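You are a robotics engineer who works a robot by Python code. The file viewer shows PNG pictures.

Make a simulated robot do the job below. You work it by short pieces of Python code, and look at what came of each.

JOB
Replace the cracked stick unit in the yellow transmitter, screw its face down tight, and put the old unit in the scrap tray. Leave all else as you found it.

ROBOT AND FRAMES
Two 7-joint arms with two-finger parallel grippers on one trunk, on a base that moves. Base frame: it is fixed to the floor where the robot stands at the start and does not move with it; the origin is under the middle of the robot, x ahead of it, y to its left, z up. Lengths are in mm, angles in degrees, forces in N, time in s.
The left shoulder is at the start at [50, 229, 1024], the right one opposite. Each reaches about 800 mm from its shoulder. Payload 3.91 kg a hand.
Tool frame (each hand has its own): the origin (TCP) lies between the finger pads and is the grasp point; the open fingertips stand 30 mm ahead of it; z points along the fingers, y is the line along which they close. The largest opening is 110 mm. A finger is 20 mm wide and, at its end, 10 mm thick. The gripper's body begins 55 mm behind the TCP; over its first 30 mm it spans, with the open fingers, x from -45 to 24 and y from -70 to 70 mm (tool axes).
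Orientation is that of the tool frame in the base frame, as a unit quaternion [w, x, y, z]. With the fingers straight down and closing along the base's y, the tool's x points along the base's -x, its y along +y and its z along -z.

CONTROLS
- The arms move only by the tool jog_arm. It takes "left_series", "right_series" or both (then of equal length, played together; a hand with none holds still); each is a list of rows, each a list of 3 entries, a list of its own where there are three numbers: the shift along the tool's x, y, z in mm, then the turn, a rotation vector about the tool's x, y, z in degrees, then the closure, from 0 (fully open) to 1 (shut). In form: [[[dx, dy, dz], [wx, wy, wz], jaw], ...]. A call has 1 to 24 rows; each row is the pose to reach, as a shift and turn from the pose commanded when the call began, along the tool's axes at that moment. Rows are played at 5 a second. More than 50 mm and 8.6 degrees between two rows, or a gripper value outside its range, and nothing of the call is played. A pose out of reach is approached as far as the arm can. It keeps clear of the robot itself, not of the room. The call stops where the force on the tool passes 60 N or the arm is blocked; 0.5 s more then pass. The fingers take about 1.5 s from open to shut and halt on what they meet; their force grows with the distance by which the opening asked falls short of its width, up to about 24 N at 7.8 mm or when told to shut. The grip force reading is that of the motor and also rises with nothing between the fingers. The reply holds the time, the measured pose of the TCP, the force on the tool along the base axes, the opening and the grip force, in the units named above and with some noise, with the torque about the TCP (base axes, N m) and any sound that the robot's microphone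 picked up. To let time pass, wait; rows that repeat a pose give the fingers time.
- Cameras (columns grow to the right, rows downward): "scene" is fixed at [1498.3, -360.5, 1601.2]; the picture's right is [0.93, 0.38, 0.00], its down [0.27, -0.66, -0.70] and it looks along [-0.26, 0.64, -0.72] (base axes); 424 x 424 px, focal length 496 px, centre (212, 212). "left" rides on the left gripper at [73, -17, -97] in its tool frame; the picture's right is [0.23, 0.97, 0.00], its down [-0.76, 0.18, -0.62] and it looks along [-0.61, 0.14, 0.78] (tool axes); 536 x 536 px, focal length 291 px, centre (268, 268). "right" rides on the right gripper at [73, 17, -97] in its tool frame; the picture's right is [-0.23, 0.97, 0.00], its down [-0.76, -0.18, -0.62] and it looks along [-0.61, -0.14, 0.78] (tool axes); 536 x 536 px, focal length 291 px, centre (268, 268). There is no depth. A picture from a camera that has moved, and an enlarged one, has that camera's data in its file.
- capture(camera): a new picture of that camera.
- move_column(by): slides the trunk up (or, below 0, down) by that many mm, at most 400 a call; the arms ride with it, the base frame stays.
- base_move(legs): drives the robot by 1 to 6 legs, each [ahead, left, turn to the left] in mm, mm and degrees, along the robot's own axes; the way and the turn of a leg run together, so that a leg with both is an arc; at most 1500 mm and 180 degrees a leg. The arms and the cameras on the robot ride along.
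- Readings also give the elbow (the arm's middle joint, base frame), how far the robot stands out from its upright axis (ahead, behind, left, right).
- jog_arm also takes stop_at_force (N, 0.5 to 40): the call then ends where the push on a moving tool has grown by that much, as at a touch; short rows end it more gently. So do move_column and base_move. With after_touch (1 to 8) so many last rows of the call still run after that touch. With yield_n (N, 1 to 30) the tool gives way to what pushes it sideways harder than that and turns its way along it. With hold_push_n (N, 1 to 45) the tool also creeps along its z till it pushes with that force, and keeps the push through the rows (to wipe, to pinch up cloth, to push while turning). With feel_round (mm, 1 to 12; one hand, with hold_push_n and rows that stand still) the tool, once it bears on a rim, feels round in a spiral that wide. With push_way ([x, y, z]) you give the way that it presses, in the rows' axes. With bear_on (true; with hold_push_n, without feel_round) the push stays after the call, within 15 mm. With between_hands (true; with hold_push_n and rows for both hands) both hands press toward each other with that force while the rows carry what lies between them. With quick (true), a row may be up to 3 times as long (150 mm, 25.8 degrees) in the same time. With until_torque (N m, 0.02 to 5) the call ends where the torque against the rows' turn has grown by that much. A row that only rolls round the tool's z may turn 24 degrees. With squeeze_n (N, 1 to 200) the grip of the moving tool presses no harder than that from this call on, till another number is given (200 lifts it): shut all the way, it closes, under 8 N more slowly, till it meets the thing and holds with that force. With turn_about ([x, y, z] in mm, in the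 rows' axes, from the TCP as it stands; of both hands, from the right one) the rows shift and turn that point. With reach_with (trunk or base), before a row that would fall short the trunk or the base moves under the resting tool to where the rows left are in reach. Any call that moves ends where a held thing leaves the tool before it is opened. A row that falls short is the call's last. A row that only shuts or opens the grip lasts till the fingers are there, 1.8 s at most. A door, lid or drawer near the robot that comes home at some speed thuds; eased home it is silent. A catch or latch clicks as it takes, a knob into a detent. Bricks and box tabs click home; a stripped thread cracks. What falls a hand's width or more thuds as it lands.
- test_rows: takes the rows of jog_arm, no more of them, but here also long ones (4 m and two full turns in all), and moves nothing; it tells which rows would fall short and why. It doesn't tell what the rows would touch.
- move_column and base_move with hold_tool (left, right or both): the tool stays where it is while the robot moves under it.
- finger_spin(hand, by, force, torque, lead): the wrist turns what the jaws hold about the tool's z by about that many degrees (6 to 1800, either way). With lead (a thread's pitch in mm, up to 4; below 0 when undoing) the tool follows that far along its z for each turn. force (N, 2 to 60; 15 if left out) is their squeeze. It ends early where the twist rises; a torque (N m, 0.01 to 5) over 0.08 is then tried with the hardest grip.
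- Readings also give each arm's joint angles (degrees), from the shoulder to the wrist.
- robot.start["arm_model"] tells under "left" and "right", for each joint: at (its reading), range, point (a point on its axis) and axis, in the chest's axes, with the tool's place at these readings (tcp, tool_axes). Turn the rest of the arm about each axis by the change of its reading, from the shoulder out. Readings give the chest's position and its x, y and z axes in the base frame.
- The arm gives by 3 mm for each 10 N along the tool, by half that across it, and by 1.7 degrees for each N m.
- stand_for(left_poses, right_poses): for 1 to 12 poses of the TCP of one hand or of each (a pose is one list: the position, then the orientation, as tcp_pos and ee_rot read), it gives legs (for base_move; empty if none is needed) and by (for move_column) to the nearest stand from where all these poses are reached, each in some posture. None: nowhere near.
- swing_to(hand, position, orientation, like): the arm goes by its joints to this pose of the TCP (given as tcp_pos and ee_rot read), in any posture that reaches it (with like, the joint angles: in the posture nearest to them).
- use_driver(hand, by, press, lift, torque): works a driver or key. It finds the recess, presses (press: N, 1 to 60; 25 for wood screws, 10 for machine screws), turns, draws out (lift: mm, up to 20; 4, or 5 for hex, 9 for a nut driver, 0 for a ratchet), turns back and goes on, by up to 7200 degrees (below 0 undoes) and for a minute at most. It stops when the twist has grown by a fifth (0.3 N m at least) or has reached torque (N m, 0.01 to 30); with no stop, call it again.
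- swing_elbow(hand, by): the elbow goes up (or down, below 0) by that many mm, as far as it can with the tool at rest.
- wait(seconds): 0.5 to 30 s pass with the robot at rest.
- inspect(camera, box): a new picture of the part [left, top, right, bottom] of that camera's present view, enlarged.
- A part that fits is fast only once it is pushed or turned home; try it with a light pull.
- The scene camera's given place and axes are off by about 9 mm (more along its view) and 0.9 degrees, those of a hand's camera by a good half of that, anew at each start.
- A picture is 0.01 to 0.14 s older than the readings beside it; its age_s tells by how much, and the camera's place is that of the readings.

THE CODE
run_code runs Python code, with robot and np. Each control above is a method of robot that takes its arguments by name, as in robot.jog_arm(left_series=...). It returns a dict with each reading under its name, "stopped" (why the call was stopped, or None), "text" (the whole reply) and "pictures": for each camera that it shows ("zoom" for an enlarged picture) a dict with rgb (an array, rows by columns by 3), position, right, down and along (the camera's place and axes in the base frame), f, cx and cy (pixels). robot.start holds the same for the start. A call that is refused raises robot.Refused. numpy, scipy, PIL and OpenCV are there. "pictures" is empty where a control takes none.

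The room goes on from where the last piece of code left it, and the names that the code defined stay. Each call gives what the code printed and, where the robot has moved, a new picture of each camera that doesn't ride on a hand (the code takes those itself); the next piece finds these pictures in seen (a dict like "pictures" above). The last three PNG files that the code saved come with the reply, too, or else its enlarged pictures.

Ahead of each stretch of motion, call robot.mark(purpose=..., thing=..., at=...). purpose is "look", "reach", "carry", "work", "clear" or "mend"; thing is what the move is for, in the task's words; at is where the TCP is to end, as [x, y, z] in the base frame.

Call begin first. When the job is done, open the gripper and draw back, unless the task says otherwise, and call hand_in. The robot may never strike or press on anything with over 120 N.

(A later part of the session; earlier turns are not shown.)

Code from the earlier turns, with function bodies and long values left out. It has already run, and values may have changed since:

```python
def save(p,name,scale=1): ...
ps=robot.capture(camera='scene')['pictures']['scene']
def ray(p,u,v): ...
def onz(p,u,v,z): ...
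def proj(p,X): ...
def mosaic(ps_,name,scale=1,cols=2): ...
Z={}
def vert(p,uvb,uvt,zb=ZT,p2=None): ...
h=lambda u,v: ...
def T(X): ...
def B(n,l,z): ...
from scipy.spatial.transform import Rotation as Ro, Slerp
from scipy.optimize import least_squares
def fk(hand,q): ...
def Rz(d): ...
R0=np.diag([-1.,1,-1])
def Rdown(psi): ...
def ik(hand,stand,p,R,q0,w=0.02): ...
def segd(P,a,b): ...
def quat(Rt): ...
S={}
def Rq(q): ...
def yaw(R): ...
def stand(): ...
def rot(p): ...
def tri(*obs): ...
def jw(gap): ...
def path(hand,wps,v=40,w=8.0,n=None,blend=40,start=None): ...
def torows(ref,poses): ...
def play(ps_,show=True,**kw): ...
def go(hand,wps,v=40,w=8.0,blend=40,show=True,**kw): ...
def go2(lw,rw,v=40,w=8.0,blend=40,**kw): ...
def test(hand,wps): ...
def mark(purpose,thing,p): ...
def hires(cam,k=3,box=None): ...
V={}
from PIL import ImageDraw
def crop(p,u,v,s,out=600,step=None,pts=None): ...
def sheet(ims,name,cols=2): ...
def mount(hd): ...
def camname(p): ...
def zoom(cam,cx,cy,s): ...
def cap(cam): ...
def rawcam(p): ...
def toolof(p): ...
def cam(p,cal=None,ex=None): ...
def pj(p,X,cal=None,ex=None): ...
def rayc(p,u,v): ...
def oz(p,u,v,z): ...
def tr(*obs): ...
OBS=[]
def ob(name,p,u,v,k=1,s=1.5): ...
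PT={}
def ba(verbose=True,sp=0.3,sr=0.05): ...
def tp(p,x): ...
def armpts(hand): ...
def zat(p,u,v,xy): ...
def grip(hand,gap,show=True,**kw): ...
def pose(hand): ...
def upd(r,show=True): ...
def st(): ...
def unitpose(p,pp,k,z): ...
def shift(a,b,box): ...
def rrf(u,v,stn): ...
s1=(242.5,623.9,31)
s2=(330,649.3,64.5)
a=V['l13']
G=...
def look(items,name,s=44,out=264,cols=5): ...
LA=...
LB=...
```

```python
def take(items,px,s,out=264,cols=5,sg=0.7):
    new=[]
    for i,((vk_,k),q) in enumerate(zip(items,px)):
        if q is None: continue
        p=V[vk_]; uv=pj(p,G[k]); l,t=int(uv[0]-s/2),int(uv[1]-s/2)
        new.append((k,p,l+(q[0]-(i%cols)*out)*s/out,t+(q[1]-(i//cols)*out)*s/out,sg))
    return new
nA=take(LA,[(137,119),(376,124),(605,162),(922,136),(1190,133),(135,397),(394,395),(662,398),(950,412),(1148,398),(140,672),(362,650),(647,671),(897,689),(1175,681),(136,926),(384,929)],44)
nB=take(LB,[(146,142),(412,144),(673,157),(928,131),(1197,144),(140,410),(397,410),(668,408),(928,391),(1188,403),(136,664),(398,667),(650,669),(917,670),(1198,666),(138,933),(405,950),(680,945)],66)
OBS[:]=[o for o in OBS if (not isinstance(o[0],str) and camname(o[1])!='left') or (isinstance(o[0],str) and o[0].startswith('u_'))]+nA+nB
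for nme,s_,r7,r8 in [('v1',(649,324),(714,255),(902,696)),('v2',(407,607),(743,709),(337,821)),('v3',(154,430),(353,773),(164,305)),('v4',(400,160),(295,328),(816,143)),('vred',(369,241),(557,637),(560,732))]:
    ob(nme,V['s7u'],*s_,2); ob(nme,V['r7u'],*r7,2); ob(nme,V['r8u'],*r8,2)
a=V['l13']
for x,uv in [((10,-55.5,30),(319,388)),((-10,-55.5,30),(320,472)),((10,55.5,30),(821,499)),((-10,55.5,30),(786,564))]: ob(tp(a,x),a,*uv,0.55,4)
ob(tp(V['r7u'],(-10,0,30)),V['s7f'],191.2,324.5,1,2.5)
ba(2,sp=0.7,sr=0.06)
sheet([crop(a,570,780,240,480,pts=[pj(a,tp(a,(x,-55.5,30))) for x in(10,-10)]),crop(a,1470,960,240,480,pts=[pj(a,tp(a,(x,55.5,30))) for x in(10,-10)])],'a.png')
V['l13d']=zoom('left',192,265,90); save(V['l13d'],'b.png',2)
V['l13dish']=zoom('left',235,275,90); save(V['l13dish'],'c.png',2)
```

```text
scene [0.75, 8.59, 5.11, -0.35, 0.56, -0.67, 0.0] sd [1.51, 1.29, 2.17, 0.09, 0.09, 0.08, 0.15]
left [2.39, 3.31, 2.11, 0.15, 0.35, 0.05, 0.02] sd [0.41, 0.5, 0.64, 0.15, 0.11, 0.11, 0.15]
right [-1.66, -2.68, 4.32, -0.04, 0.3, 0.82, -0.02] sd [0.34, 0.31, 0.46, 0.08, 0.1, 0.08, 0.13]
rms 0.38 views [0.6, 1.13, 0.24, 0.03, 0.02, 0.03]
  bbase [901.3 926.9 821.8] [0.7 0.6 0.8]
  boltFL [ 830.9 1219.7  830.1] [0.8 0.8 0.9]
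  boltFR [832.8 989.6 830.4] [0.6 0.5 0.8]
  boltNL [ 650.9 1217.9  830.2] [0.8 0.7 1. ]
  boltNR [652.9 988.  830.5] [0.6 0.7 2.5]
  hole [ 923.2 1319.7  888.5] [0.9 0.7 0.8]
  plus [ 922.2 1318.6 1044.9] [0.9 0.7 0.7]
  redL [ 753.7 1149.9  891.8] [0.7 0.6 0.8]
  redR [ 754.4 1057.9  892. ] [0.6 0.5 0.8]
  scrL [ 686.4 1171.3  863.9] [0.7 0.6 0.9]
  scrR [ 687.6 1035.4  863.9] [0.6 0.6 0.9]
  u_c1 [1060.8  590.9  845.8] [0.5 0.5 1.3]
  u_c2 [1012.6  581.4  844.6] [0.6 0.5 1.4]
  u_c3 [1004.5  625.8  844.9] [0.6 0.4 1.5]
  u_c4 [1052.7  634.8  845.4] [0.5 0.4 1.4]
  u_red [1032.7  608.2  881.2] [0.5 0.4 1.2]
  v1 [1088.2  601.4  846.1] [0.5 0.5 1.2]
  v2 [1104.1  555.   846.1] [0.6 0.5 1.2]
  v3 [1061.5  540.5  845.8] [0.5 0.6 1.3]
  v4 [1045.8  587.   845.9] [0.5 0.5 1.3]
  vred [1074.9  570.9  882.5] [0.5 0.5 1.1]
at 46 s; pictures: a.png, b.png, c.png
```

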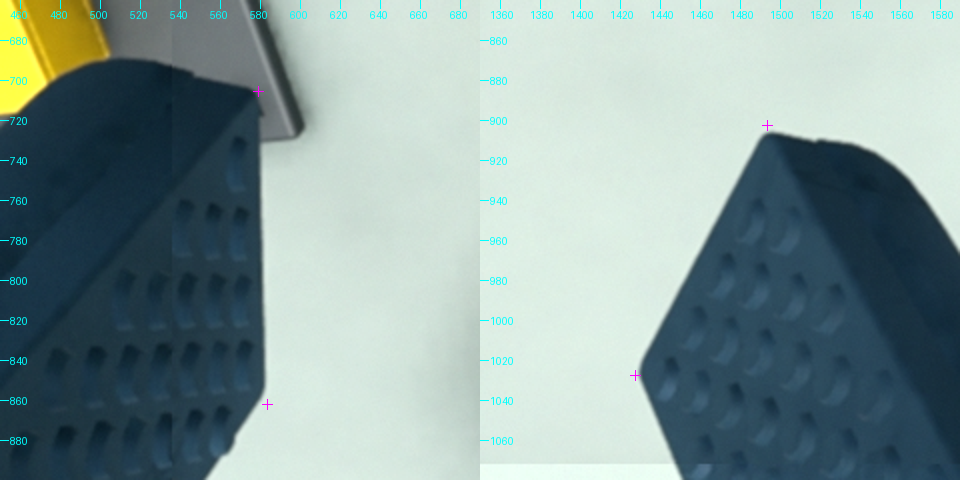

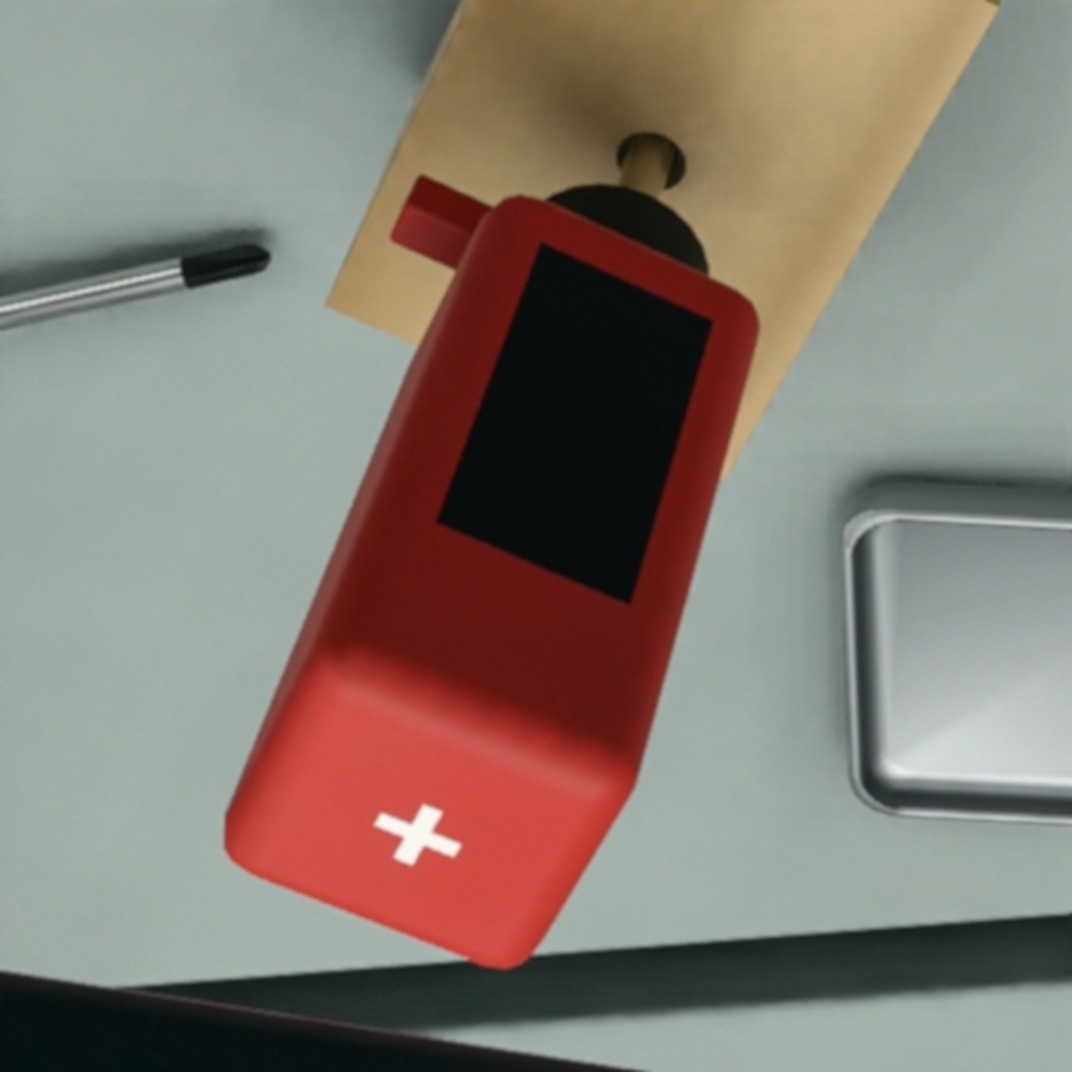

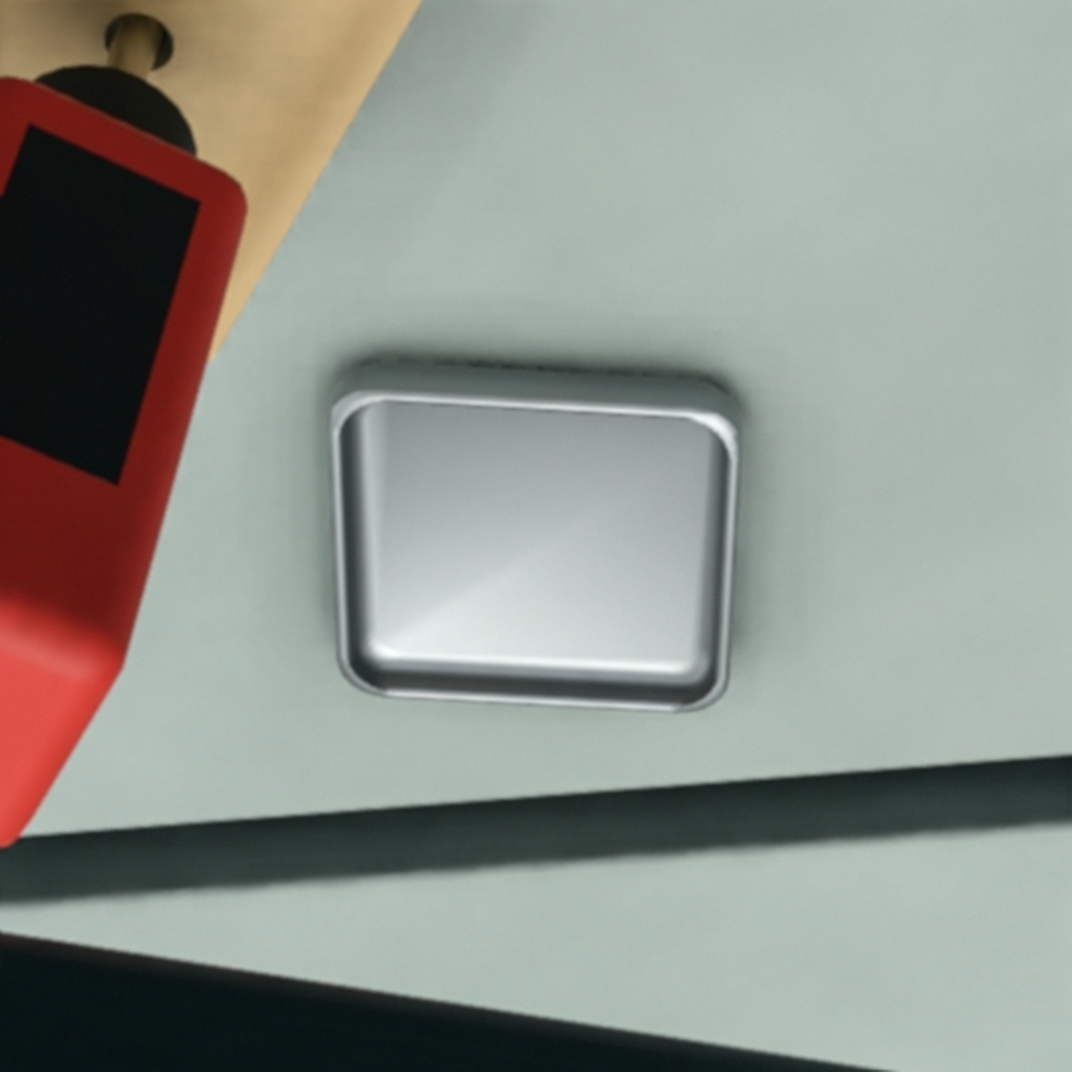

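```python
bl=[oz(Z['drv'],*h(*uv),888.5) for uv in [(291,565),(653,566),(184,244)]]; print(bl,np.degrees(np.arctan2(*(bl[1]-bl[0])[1::-1])),np.degrees(np.arctan2(*(bl[0]-bl[2])[1::-1])))
def fdrv(x):
    R=Ro.from_rotvec(np.radians([x[2],x[3],0])).as_matrix()@Rz(x[4]); top=np.array([x[0],x[1],x[9]]); d,w,z1,z2=x[5:9]
    P=lambda a,b,c:top+R@[a,b,c]
    r=[pj(Z['drvtop'],P(d,-w,z1))*2-(421,342),pj(Z['drvtop'],P(d,w,z1))*2-(568,342),pj(Z['drvtop'],P(d,-w,z2))*2-(342,643),pj(Z['drvtop'],P(d,w,z2))*2-(482,643),pj(Z['drvtop'],P(0,0,0))*2-(507,128),
       pj(V['l13d'],P(-d,-w,z1))*2-(436,522),pj(V['l13d'],P(-d,w,z1))*2-(630,605),pj(V['l13d'],P(-d,-w,z2))*2-(541,242),pj(V['l13d'],P(-d,w,z2))*2-(713,322),pj(V['l13d'],P(0,0,0))*2-(418,835)]
    return np.ravel(r)
s=least_squares(fdrv,[922,1318,0,0,-36,18,12,-40,-110,1045]); print(np.round(s.x,2).tolist(),s.fun.std())
Rd=Rz(s.x[4]); ax=PT['hole']
def onplane(p,u,v,P0,nn): o,d=rayc(p,u,v); return o+d*((P0-o)@nn)/(d@nn)
for nm,uv in [('red top',(298,217)),('red bot',(291,254)),('green bot',(560,254))]: print(nm,Rd.T@(onplane(Z['drv'],*h(*uv),ax,Rd[:,0])-ax)+[0,0,ax[2]])
for nm,uv in [('body R',(625,145)),('body bot',(500,243))]: print(nm,Rd.T@(onplane(Z['drv'],*h(*uv),ax+Rd[:,0]*(s.x[5]-3),Rd[:,0])-ax)+[0,0,ax[2]])
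ql=np.array(S['left_joint angles'])
for like in ([82,65,-81,102,88,-92,20.],[75,72,-60,102,100,-95,15.]):
    q,e,pts=ik('left',stand(),(922,1319,1130),Rdown(-36),np.array(like)); print(q,e)
    n,l,hd,cz=stand()
    for t in np.linspace(0,1,6):
        a_,R_,pp=fk('left',ql+(q-ql)*t); print('  ',Rz(hd)@a_+[n,l,cz],R_[:,2],Rz(hd)@pp[3]+[n,l,cz])
```

```text
[array([ 944.9, 1260.7,  888.5]), array([ 986. , 1316.7,  888.5]), array([ 860.2, 1322.8,  888.5])] 53.75721001106214 -36.243382112892604
[922.68, 1318.61, 0.35, -0.22, -36.72, 20.5, 13.01, -30.79, -94.66, 1045.25] 1.1340389074902237
red top [  0.  -31.6 931.1]
red bot [  0.  -31.1 922.6]
green bot [  0.   20.8 923.1]
body R [ 17.5  19.9 959.6]
body bot [ 17.5   1.8 937.6]
[ 88.1  60.1 -79.1  93.2  89.6 -99.3  15.8] 0.0027489423360883276
   [ 718.3 1457.5 1258. ] [-0. -0. -1.] [ 475.6 1630.2 1407.1]
   [ 760.  1464.9 1226.1] [ 0.  -0.1 -1. ] [ 512.  1649.3 1347.9]
   [ 803.9 1450.5 1189.4] [ 0.1 -0.2 -1. ] [ 561.5 1647.5 1299.7]
   [ 847.  1415.9 1156.9] [ 0.  -0.2 -1. ] [ 618.2 1626.3 1269.1]
   [ 886.4 1368.8 1135.6] [-0.  -0.2 -1. ] [ 674.7 1589.  1259.7]
   [ 922. 1319. 1130.] [ 0. -0. -1.] [ 723.1 1539.4 1271.8]
[  79.9   58.8  -67.7   93.2   85.4 -103.8   15.6] 0.003934503669262005
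   [ 718.3 1457.5 1258. ] [-0. -0. -1.] [ 475.6 1630.2 1407.1]
   [ 761.1 1465.6 1229.1] [ 0.  -0.1 -1. ] [ 514.8 1648.5 1349.6]
   [ 805.7 1453.9 1194.5] [ 0.1 -0.2 -1. ] [ 564.7 1646.4 1300.6]
   [ 849.2 1422.  1162.3] [ 0.  -0.2 -1. ] [ 620.5 1625.1 1265.8]
   [ 888.5 1374.7 1139.3] [ 0.  -0.1 -1. ] [ 676.1 1586.9 1248.7]
   [ 922. 1319. 1130.] [ 0. -0. -1.] [ 725.1 1535.3 1250.1]
at 46 s; pictures: none, as the robot has not moved
```

```python
SHOW=['left']
mark('reach','electric driver',(922.7,1318.8,996))
upd(robot.swing_to(hand='left',position=[float(x) for x in B(922.5,1318.8,1115)],orientation=[float(x) for x in quat(Rdown(-36.5))],like=[86,60,-80,94,89,-97,16]))
V['l14']=hires('left',3,(100,30,330)); save(V['l14'],'a.png',0.7)
```

```text
t 49.0 stopped None stand [ 356.  1149.6  -18.8 1272.3]
  left [ 923.3 1319.  1115.6] rd [-1.2 -1.5 -0.3] psi -36.6 tilt [0.  0.2] F [-0.1  0.3 -0.1] gap 110.0 0.2 q [85, 60, -77, 93, 88, -99, 15] elb [ 725. 1538. 1261.]
  >> stops so far: 1
at 49 s; pictures: scene, a.png
```

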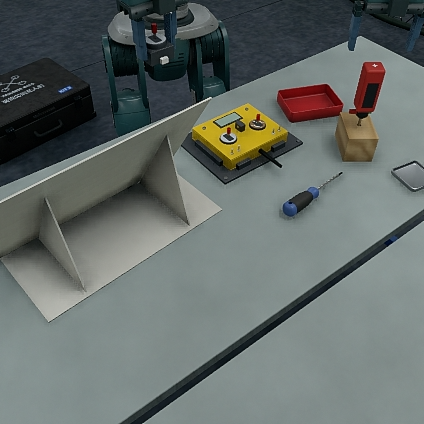

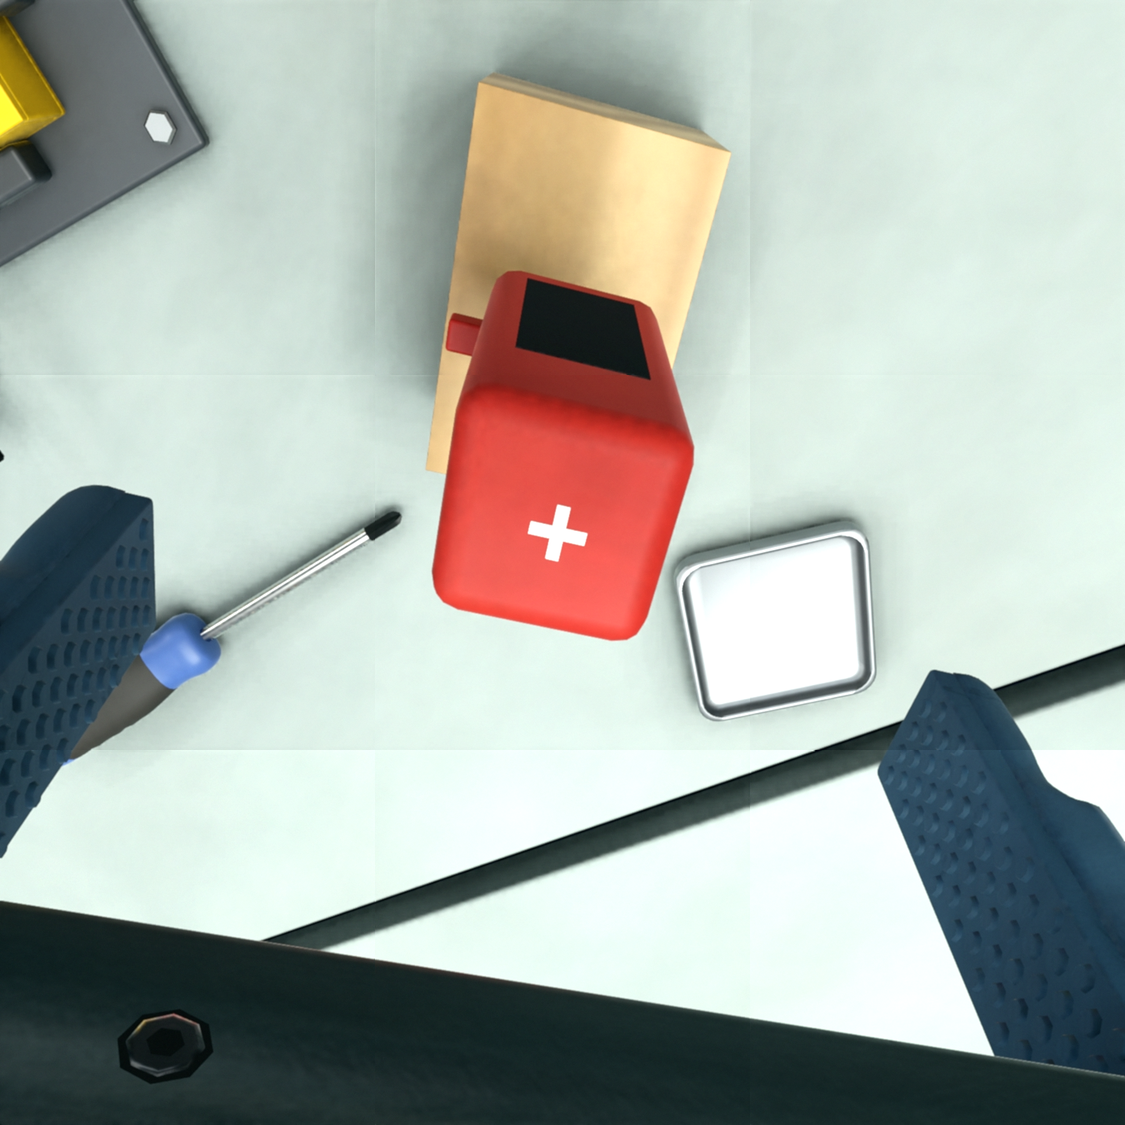

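```python
ob('plus',V['l14'],557.5,533,0.7,1); ob('boltFL',V['l14'],158,127,0.7,1)
ba(1,sp=0.7,sr=0.06)
pp=oz(V['l14'],557.5/.7,533/.7,PT['plus'][2]); print(pp,PT['plus'],PT['hole'])
e1=oz(V['l14'],516/.7,346/.7,1014.4);e2=oz(V['l14'],651/.7,380/.7,1014.4); print(np.degrees(np.arctan2(*(e2-e1)[1::-1]))-90)
tgt=(pp[0]+0.2,pp[1]+0.3,996)
go('left',[((tgt[0],tgt[1],1060),Rdown(-36.6),66),(tgt,None,54)],v=25)
if not S['stopped'] and abs(S['left_force'][2])<3:
    grip('left',0); GRIPD=pose('left')
    V['l15']=cap('left'); save(V['l15'],'a.png',1.5); V['s15']=zoom('scene',365,100,140); save(V['s15'],'b.png',2)
```

```text
scene [0.79, 8.38, 4.26, -0.37, 0.57, -0.66, 0.0] sd [1.5, 1.26, 2.12, 0.09, 0.09, 0.07, 0.14]
left [2.24, 3.12, 2.17, 0.08, 0.38, 0.08, -0.01] sd [0.39, 0.43, 0.64, 0.12, 0.1, 0.1, 0.15]
right [-1.66, -2.71, 4.33, -0.06, 0.31, 0.83, -0.02] sd [0.33, 0.3, 0.46, 0.08, 0.09, 0.08, 0.13]
rms 0.38 views [0.73, 1.27, 0.31, 0.03, 0.04, 0.03]
[ 923.  1320.2 1045. ] [ 922.7 1319.  1045. ] [ 923.6 1320.2  888.4]
-36.726397830435104
t 50.6 stopped None stand [ 356.  1149.6  -18.8 1272.3]
  left [ 922.2 1319.8  995.1] rd [-1.1 -0.5 -0.7] psi -36.6 tilt [-0.1  0.2] F [-0.3  0.5 -0.3] gap 55.9 0.2 q [72, 59, -80, 91, 80, -84, 14] elb [ 718. 1539. 1220.]
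  >> stops so far: 1
t 51.7 stopped None stand [ 356.  1149.6  -18.8 1272.3]
  left [ 922.5 1320.2  995.8] rd [-0.3 -1.8 -0.2] psi -36.7 tilt [-0.1  0.1] F [-0.4  1.   0.6] gap 42.0 23.9 q [72, 59, -80, 91, 80, -84, 14] elb [ 717. 1541. 1219.]
  >> left_mean force: [0.35, 0.13, 0.23]
  >> stops so far: 1
at 52 s; pictures: scene, a.png, b.png
```

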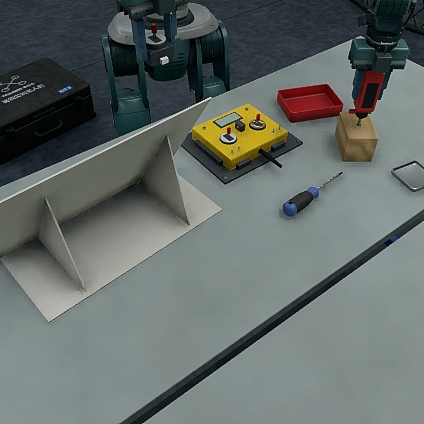

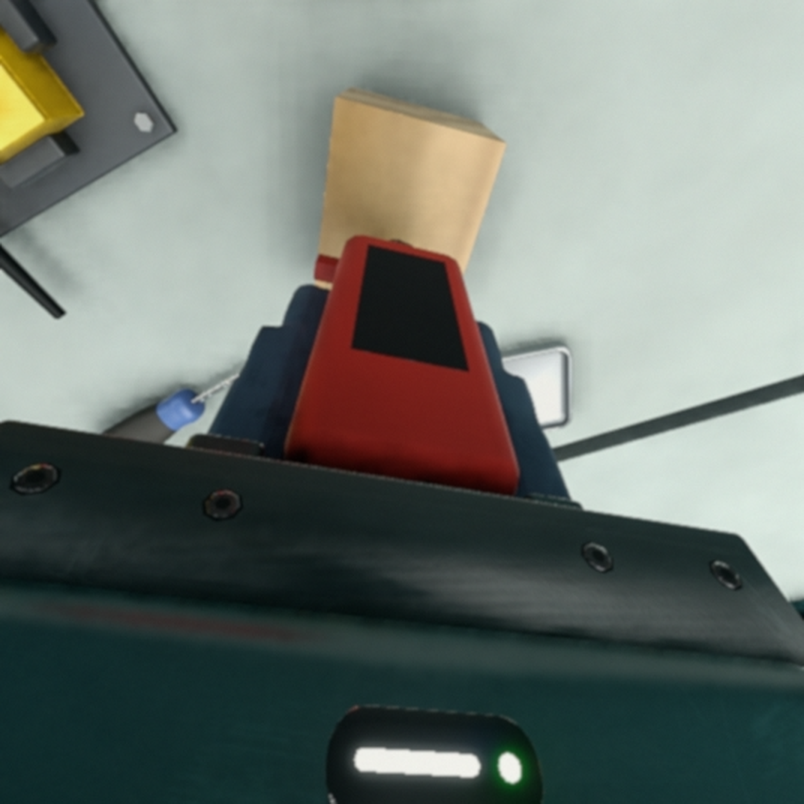

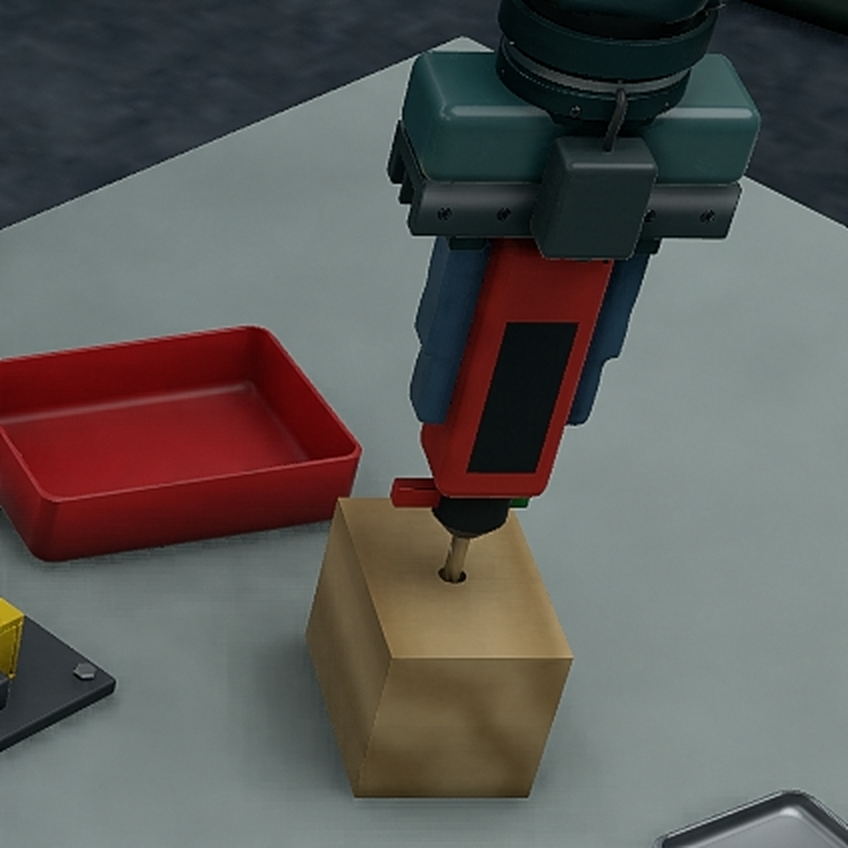

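```python
V['l15z']=zoom('left',266,190,134)
mark('carry','electric driver to the left screw',(686.6,1171.5,1030))
p,R=pose('left')
go('left',[(p+[0,0,100],None,None),((686.6,1171.5,1065),None,None)],v=30,blend=30)
V['l16z']=zoom('left',266,190,134); print(shift(V['l15z'],V['l16z'],(150,150,420,500)))
V['l16']=zoom('left',266,150,90); save(V['l16'],'a.png',2)
V['s16']=zoom('scene',250,85,70); save(V['s16'],'b.png',2)
```

```text
t 54.9 stopped None stand [ 356.7 1149.5  -18.8 1273.5]
  left [ 687.5 1171.3 1066.1] rd [-0.3 -0.8 -0.6] psi -36.7 tilt [-0.1 -0. ] F [-0.2  0.1 -3.6] gap 42.0 24.0 q [77, 43, -81, 134, 83, -96, 72] elb [ 763. 1459. 1222.]
  >> stops so far: 1
(-2, 0, 0.96)
at 55 s; pictures: scene, a.png, b.png
```

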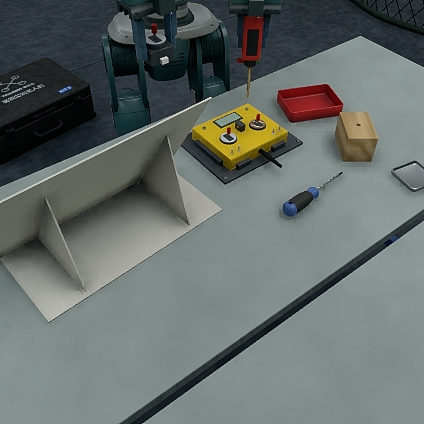

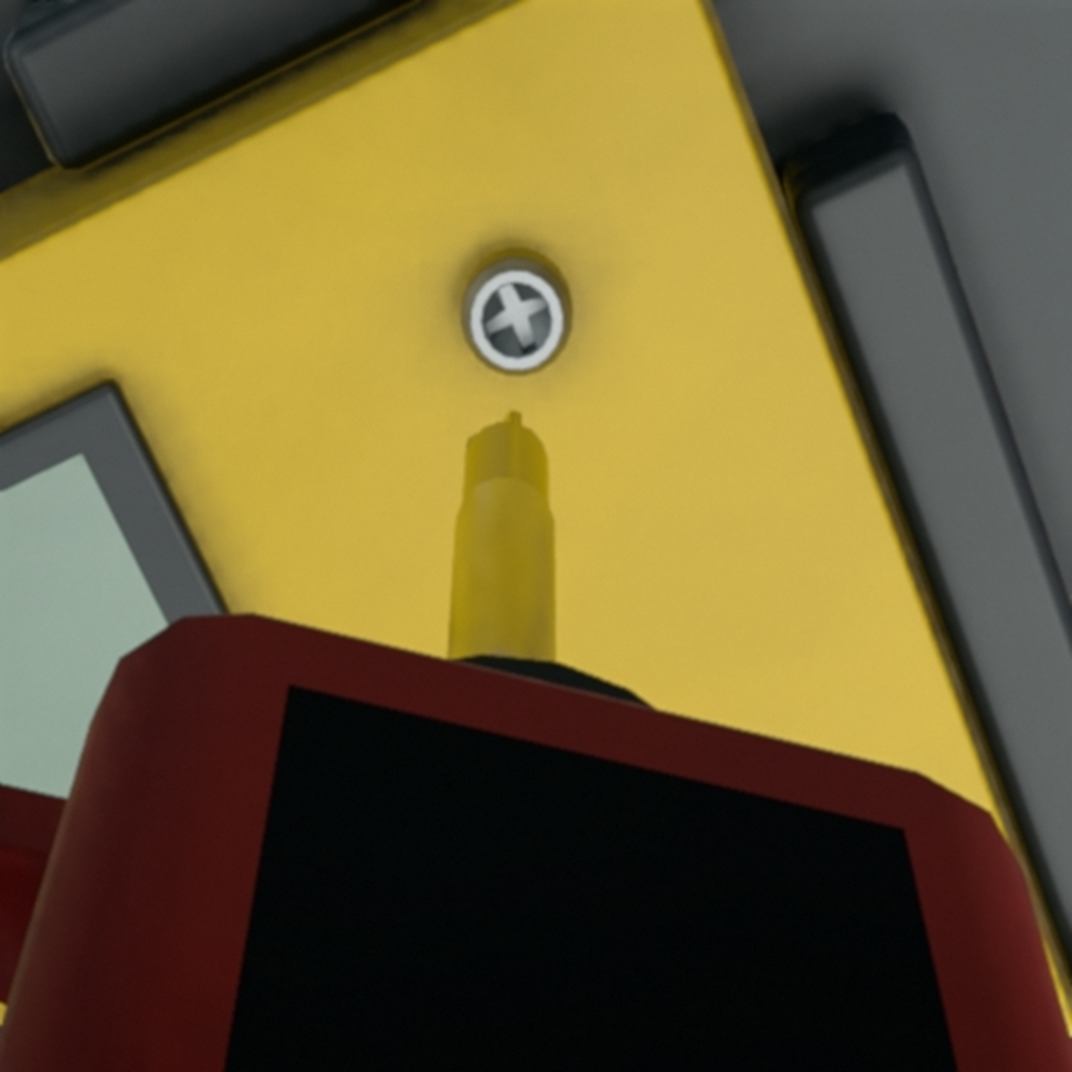

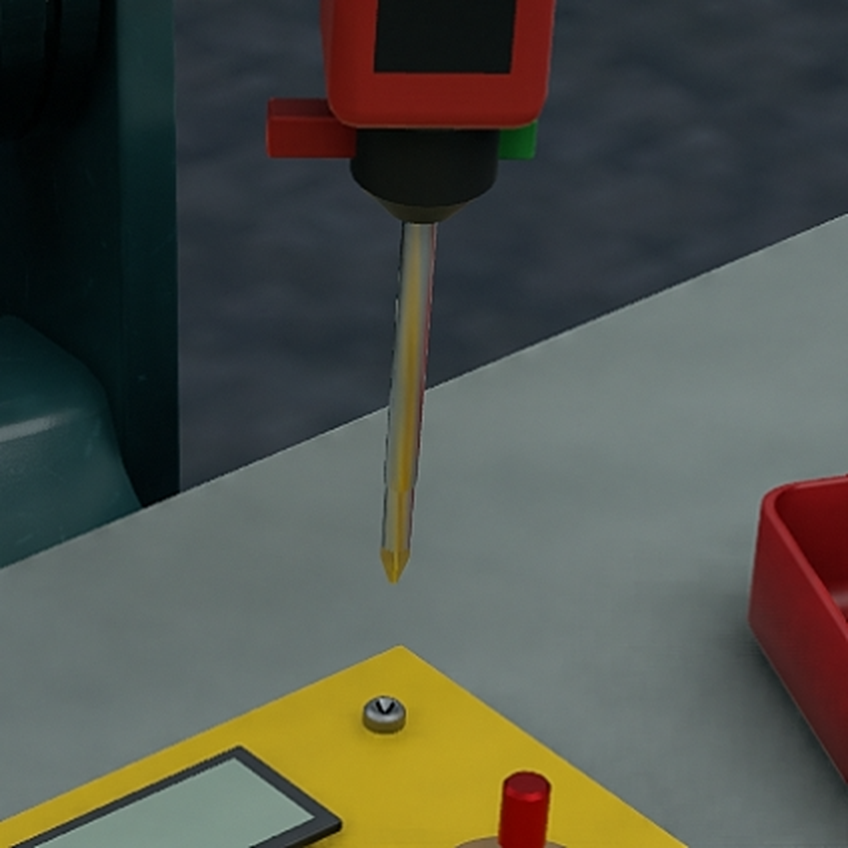

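```python
t,R=pose('left')
r1,e1=tr((V['s16'],401/2,488/2),(V['l16'],504/2,527/2)); r2,e2=tr((V['s16'],395.5/2,551/2),(V['l16'],507/2,461/2)); sc,e3=tr((V['s16'],384.5/2,707/2),(V['l16'],517/2,320/2))
print(r1,e1,R.T@(r1-t)); print(r2,e2,R.T@(r2-t)); print('screw',sc,e3,PT['scrL'],oz(V['l16'],517/2,320/2,863.9))
tip=zat(V['s16'],394/2,585/2,r2); print(tip,R.T@(tip-t))
print(R.T@(oz(V['l16'],507/2,461/2,r2[2])-t),R.T@(oz(V['l16'],504/2,527/2,r1[2])-t))
print('decal',R.T@((oz(V['l16'],290/2,686/2,t[2]-45.2)+oz(V['l16'],904/2,829/2,t[2]-45.2))/2-t))
print('hole in tool at grip',GRIPD[1].T@(PT['hole']-GRIPD[0]))
```

```text
[ 687.6 1171.1  917.4] [0.2 0.2] [ -0.4   0.1 148.7]
[ 687.4 1171.2  902.3] [0.2 0.2] [ -0.2   0.1 163.8]
screw [ 687.2 1171.8  863.9] [0.3 0.3] [ 686.5 1171.8  863.6] [ 687.4 1172.   863.9]
[ 687.4 1171.2  894.1] [ -0.2   0.1 171.9]
[ -0.2   0.3 163.8] [ -0.4   0.2 148.7]
decal [21.1  0.2 45.2]
hole in tool at grip [ -1.1   0.7 107.4]
at 55 s; pictures: none, as the robot has not moved
```

```python
TIP=np.array([-0.2,0.25,172.]); RD=Rdown(-36.7)
SCR={'L':np.array([687.4,1172.0,863.9]),'R':np.array([688.5,1036.1,863.9])}
def tipto(X,R=None): return np.array(X,float)-(RD if R is None else R)@TIP
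def tipnow(): t,R=pose('left'); return t+R@TIP
mark('work','undo the left screw',tipto(SCR['L']))
go('left',[(tipto(SCR['L']+[0,0,5]),RD,None)],v=12); print(tipnow()-SCR['L'])
r=upd(robot.use_driver(hand='left',by=-3600,press=12,lift=4)); print(tipnow()-SCR['L'])
V['s17']=zoom('scene',250,95,70); save(V['s17'],'a.png',2)
V['l17']=zoom('left',266,150,90); save(V['l17'],'b.png',1.5)
```

```text
t 56.1 stopped None stand [ 356.7 1149.5  -18.8 1273.5]
  left [ 686.3 1171.4 1039.5] rd [ 0.6  0.5 -1. ] psi -36.6 tilt [-0.1  0. ] F [-0.1 -0.1 -2.8] gap 42.0 24.2 q [74, 43, -84, 133, 78, -94, 71] elb [ 756. 1462. 1213.]
  >> stops so far: 1
[-0.9 -0.5  3.6]
t 72.9 stopped the twist has grown stand [ 356.9 1149.5  -18.8 1273.4]
  left [ 687.  1171.2 1031.4] rd [-0.3  1.1  1.1] psi -34.4 tilt [-0.1  0.1] F [ 0.3 -0.4 -6.1] gap 42.0 24.5 q [73, 43, -84, 133, 77, -94, 73] elb [ 757. 1465. 1205.]
  >> heard: click, click
  >> stops so far: 1
  >> turned: 0.0
[-0.6 -0.5 -4.5]
at 73 s; pictures: scene, a.png, b.png
```

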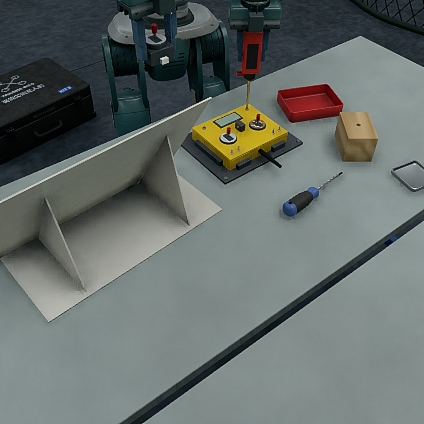

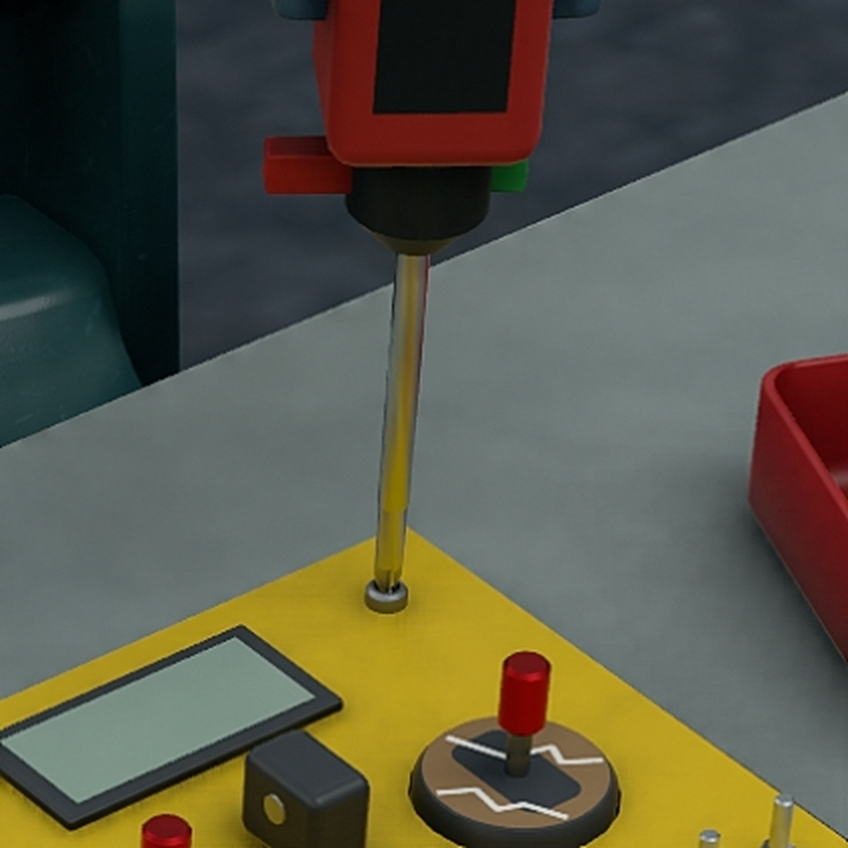

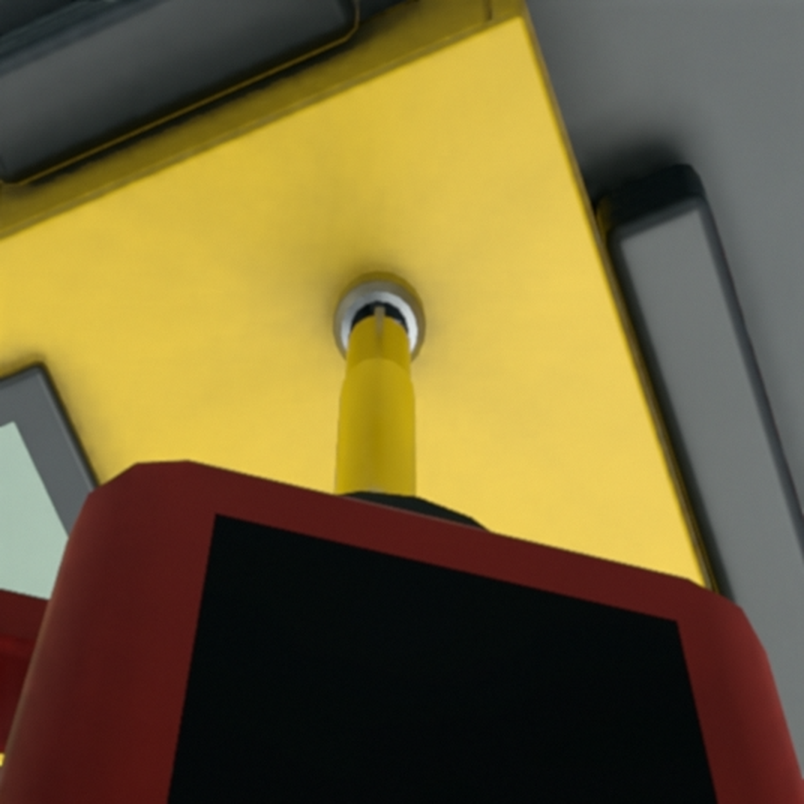

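```python
t,R=toolof(V['r13'])
for uv in [(745,440),(772,485),(775,503),(805,503),(828,545),(833,575),(860,620),(900,688),(922,690)]:
    print(uv,R.T@(onplane(V['r13'],uv[0]/.55,uv[1]/.55,t+R[:,0]*7,R[:,0])-t))
t,R=toolof(V['l16'])
for nm,uv in [('red top',(268,108)),('red bot',(267,150)),('green bot',(536,150)),('nose',(351,165)),('nose',(497,168))]: print(nm,R.T@(onplane(V['s16'],uv[0]/2,uv[1]/2,t,R[:,0])-t))
print('body bottom',R.T@(onplane(V['s16'],430/2,128/2,t-R[:,0]*19,R[:,0])-t))
def Rp(psi,pitch): return Rz(psi)@Ro.from_euler('y',-pitch,degrees=True).as_matrix()@R0
qr=np.array(S['right_joint angles'])
for psi,pit in [(10,60),(10,75),(25,75),(25,85)]:
    Rr=Rp(psi,pit); C=np.array([740,1135,1012.]); tc=C-Rr[:,1]*40-Rr@[0,34.5,22]
    q,e,pts=ik('right',stand(),tc,Rr,qr); print(psi,pit,Rr[:,2],tc,q,round(e,1),pts[3],pts[5])
```

```text
(745, 440) [ 7.  34.8 32.6]
(772, 485) [ 7.  35.8 13. ]
(775, 503) [ 7.  34.9  6.9]
(805, 503) [ 7.  39.7  5. ]
(828, 545) [ 7.  39.8 -8. ]
(833, 575) [  7.   38.3 -15.5]
(860, 620) [  7.   38.8 -25.9]
(900, 688) [  7.   39.3 -38.7]
(922, 690) [  7.   41.5 -39.5]
red top [  0.  -31.7  64.5]
red bot [ -0.  -31.4  73.4]
green bot [-0.  21.1 72.8]
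nose [ -0.  -14.8  76.5]
nose [ 0.  13.8 76.8]
body bottom [-19.   -1.9  57.7]
10 60 [ 0.9  0.2 -0.5] [ 734.2 1058.3 1023. ] [ 120.7  -20.7 -147.   126.6 -164.    69.4  -19.4] 5.2 [ 609.9  947.8 1405.2] [ 571.9 1036.1 1120.4]
10 75 [ 1.   0.2 -0.3] [ 732.  1057.9 1017.7] [   0.1   17.5  -37.6  124.5 -164.    39.4 -172. ] 62.8 [319.7 833.9 974.2] [ 576.8  954.  1073.6]
25 75 [ 0.9  0.4 -0.3] [ 752.2 1058.5 1017.7] [   8.    20.3  -44.2  120.4 -164.    36.3 -172. ] 18.8 [352.2 809.3 982.7] [ 596.5  961.1 1070.2]
25 85 [ 0.9  0.4 -0.1] [ 751.6 1058.2 1013.9] [   6.1   22.7  -45.2  116.1 -164.    19.  -172. ] 24.1 [338.6 801.5 985. ] [ 592.9  953.8 1034.7]
at 73 s; pictures: none, as the robot has not moved
```

```python
def follow(hand,poses,q=None):
    q=np.array(S[hand+'_joint angles']) if q is None else q; worst=0
    for p_,R_,j in poses: q,e,pts=ik(hand,stand(),p_,R_,q); worst=max(worst,e)
    return q,worst,pts
C=np.array([720,1160,1012.])
for psi,pit in [(40,65),(55,65),(55,80),(70,70)]:
    Rr=Rp(psi,pit); tc=C-Rr[:,1]*40-Rr@[0,39.5,-3]
    q,e,pts=follow('right',path('right',[(tc,Rr,None)])); print(psi,pit,tc,q,round(e,1),pts[3],pts[5])
    q,e,pl_=follow('left',path('left',[(C+[0,0,69],Rdown(psi),None)])); print('    L',q,round(e,1),pl_[3])
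    test('right',[(tc,Rr,None)])
```

```text
40 65 [ 773.2 1100.8 1010.7] [  45.4   27.   -78.6  113.5 -164.    36.9 -142.3] 0.0 [ 485.4  733.5 1076.1] [ 641.3  990.1 1091. ]
    L [  76.    41.2  -75.5  127.1   84.7 -100.4  142.9] 0.0 [ 766.2 1452.6 1218.9]
every row is in reach
55 65 [ 786.7 1116.6 1010.7] [  57.8   26.1  -87.1  104.4 -132.7   21.7 -166.9] 0.0 [ 522.8  726.1 1121.2] [ 687.9  975.5 1090.9]
    L [  75.3   41.1  -74.8  127.1   84.4 -100.9  157.8] 0.0 [ 765.8 1452.1 1216.1]
every row is in reach
55 80 [ 786.8 1116.8 1011.5] [  50.8   27.3  -86.1  100.7 -144.9    2.8 -161.8] 0.0 [ 500.2  727.5 1094.7] [ 679.5  963.5 1044.4]
    L [  75.3   41.1  -74.8  127.1   84.4 -100.9  157.8] 0.0 [ 765.8 1452.1 1216.1]
every row is in reach
70 70 [ 795.7 1135.5 1011. ] [  91.8   10.9 -130.6   91.9 -111.8  -21.6 -162. ] 0.3 [ 607.5  776.3 1269.8] [ 734.6  967.6 1075.9]
    L [  67.9   39.1  -66.8  127.1   81.3 -107.1  172. ] 0.0 [ 760.4 1445.5 1185.8]
every row is in reach
at 73 s; pictures: scene
```

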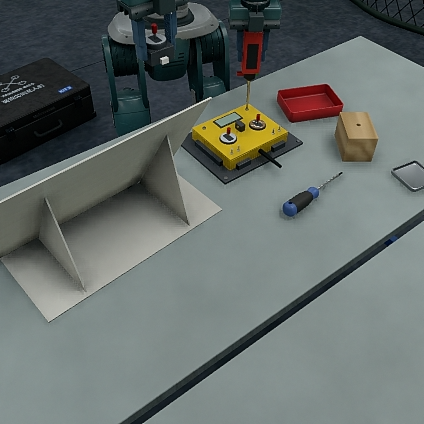

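```python
SHOW=['left','right']
C=np.array([715,1165,1012.]); psi=45; Rr=Rp(psi,68); tc=C-Rr[:,1]*43-Rr@[0,39.5,-4]-[0,0,3]
mark('reach','direction bar of the driver',tc)
p,R=pose('left')
lw=[(p+[0,0,22],None,None),(C+[0,0,69],Rdown(psi),None)]
rw=[(tc-Rr[:,1]*35-Rr[:,2]*25,Rp(psi-3,64),None),(tc,Rr,None)]
go2(lw,rw,v=30,blend=25)
V['r18']=cap('right'); V['l18']=cap('left'); mosaic([V['r18'],V['l18']],'a.png',1.3)
save(zoom('scene',250,70,140),'b.png',1.7)
```

```text
t 75.8 stopped None stand [ 356.6 1149.6  -18.8 1273.5]
  left [ 715.3 1164.6 1083.7] rd [ 0.6  1.9 -1.2] psi 45.2 tilt [ 0.1 -0.2] F [ 0.9 -1.4 -3.4] gap 42.0 24.1 q [76, 42, -76, 128, 85, -100, 148] elb [ 763. 1459. 1218.]
  right [ 776.7 1108.4 1006.9] rd [ 0.2  1.  -0.9] psi 44.2 tilt [37.5 37.5] F [-0.1  0.3  0.3] gap 49.1 23.9 q [48, 27, -82, 110, -162, 27, -143] elb [ 494.  727. 1089.]
  >> stops so far: 1
at 76 s; pictures: scene, a.png, b.png
```

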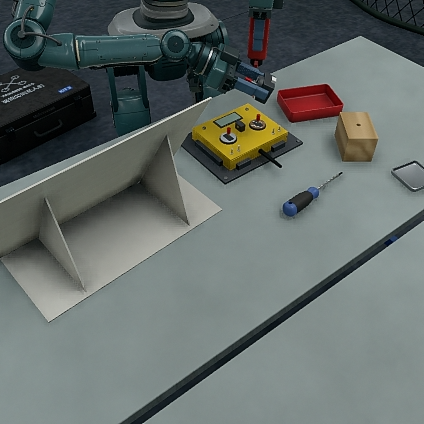

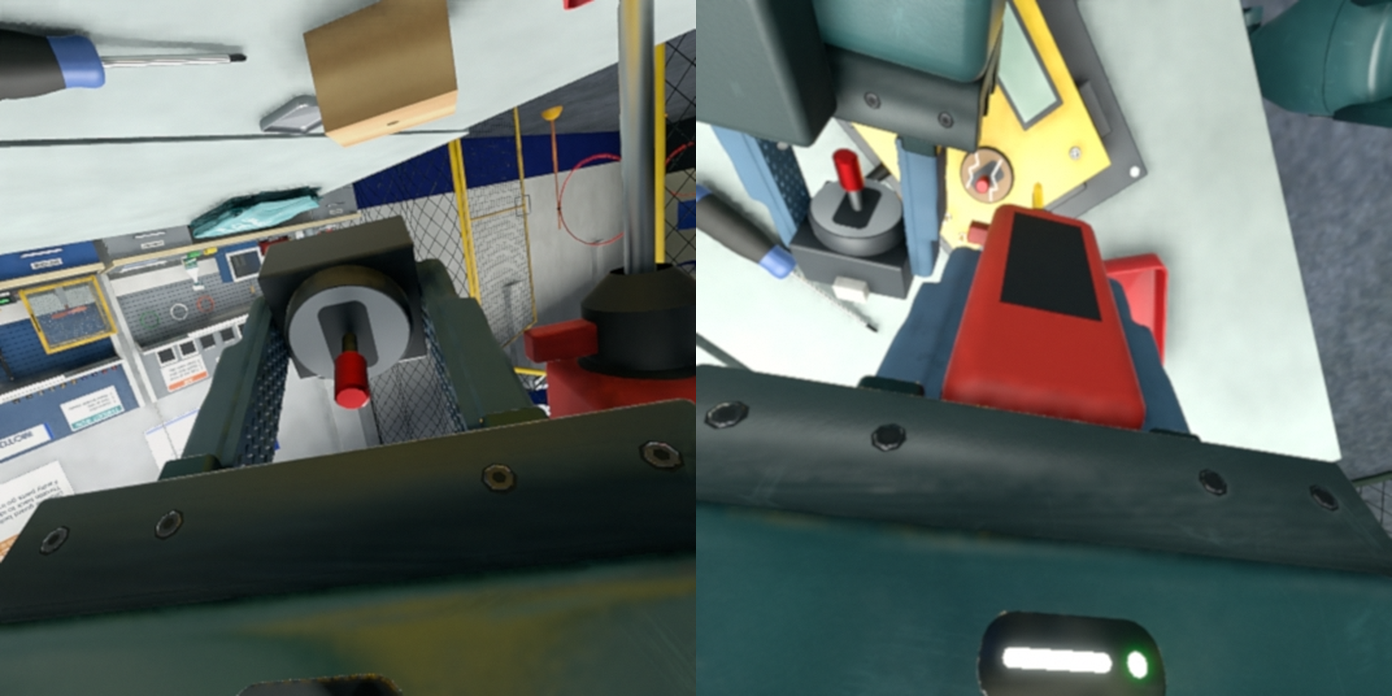

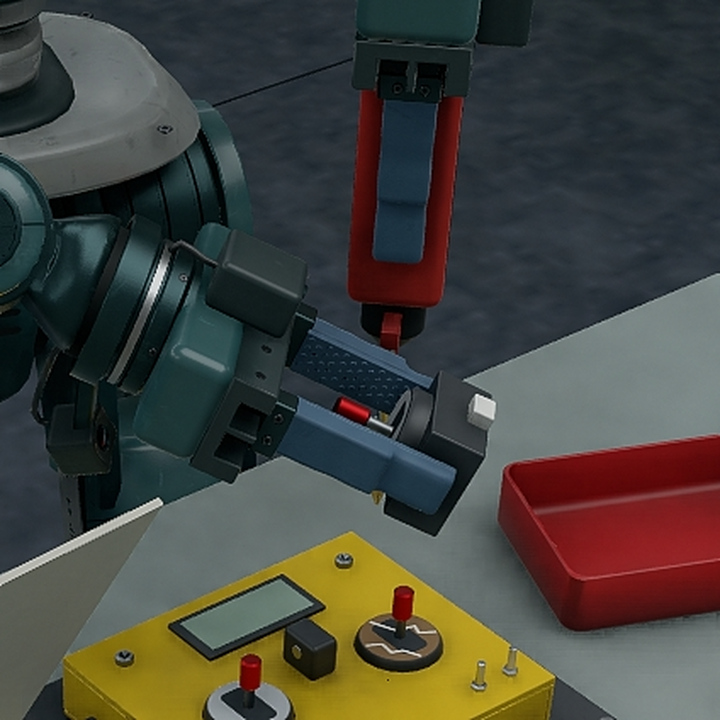

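```python
save(rot(zoom('right',30,400,120)),'c.png')
tl,Rl=pose('left'); t,R=pose('right'); be=tl+Rl@[0,-31.5,69]; d=R.T@(be-t); print('bar end in right tool',d)
mark('work','push the direction bar to undo',t+R@[d[0]+2,d[1]-39.5+11,0])
g=d[1]-39.5; dx=float(d[0]+2); dz=float(d[2]+6)
rows=[[[dx*0.6,g*0.4,dz*0.6],[0,0,0],1],[[dx,g-2,dz],[0,0,0],1]]+[[[dx,g+k,dz],[0,0,0],1] for k in (1,4,7,9.5,11.5)]+[[[dx,g+5,dz],[0,0,0],1],[[dx,g-8,dz],[0,0,0],1]]
upd(robot.jog_arm(right_series=rows,stop_at_force=9,after_touch=2))
V['r19']=cap('right'); V['l19']=cap('left'); mosaic([V['r19'],V['l19']],'a.png',1.3)
V['l19z']=zoom('left',266,150,90); print(shift(V['l16'],V['l19z'],(100,320,480,500)), shift(V['r10u'],zoom('right',266,250,178),(170,170,390,380)))
```

```text
bar end in right tool [-5.7 51.5 -6.4]
t 78.5 stopped None stand [ 356.7 1149.5  -18.8 1273.5]
  left [ 715.3 1164.7 1083.5] rd [ 0.7  2.  -1.3] psi 45.0 tilt [ 0.1 -0.2] F [ 0.   0.1 -3.2] gap 42.0 23.9 q [76, 42, -76, 128, 85, -100, 148] elb [ 763. 1459. 1218.]
  right [ 773.7 1115.  1011.2] rd [ 1.9  0.  -0.3] psi 44.4 tilt [37.4 37.6] F [-0.5  0.8 -0.8] gap 49.1 24.4 q [47, 26, -81, 110, -161, 29, -145] elb [ 493.  735. 1083.]
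  >> heard: click
  >> stops so far: 1
(1, 1, 0.93) (0, 0, 0.96)
at 78 s; pictures: scene, c.png, a.png
```

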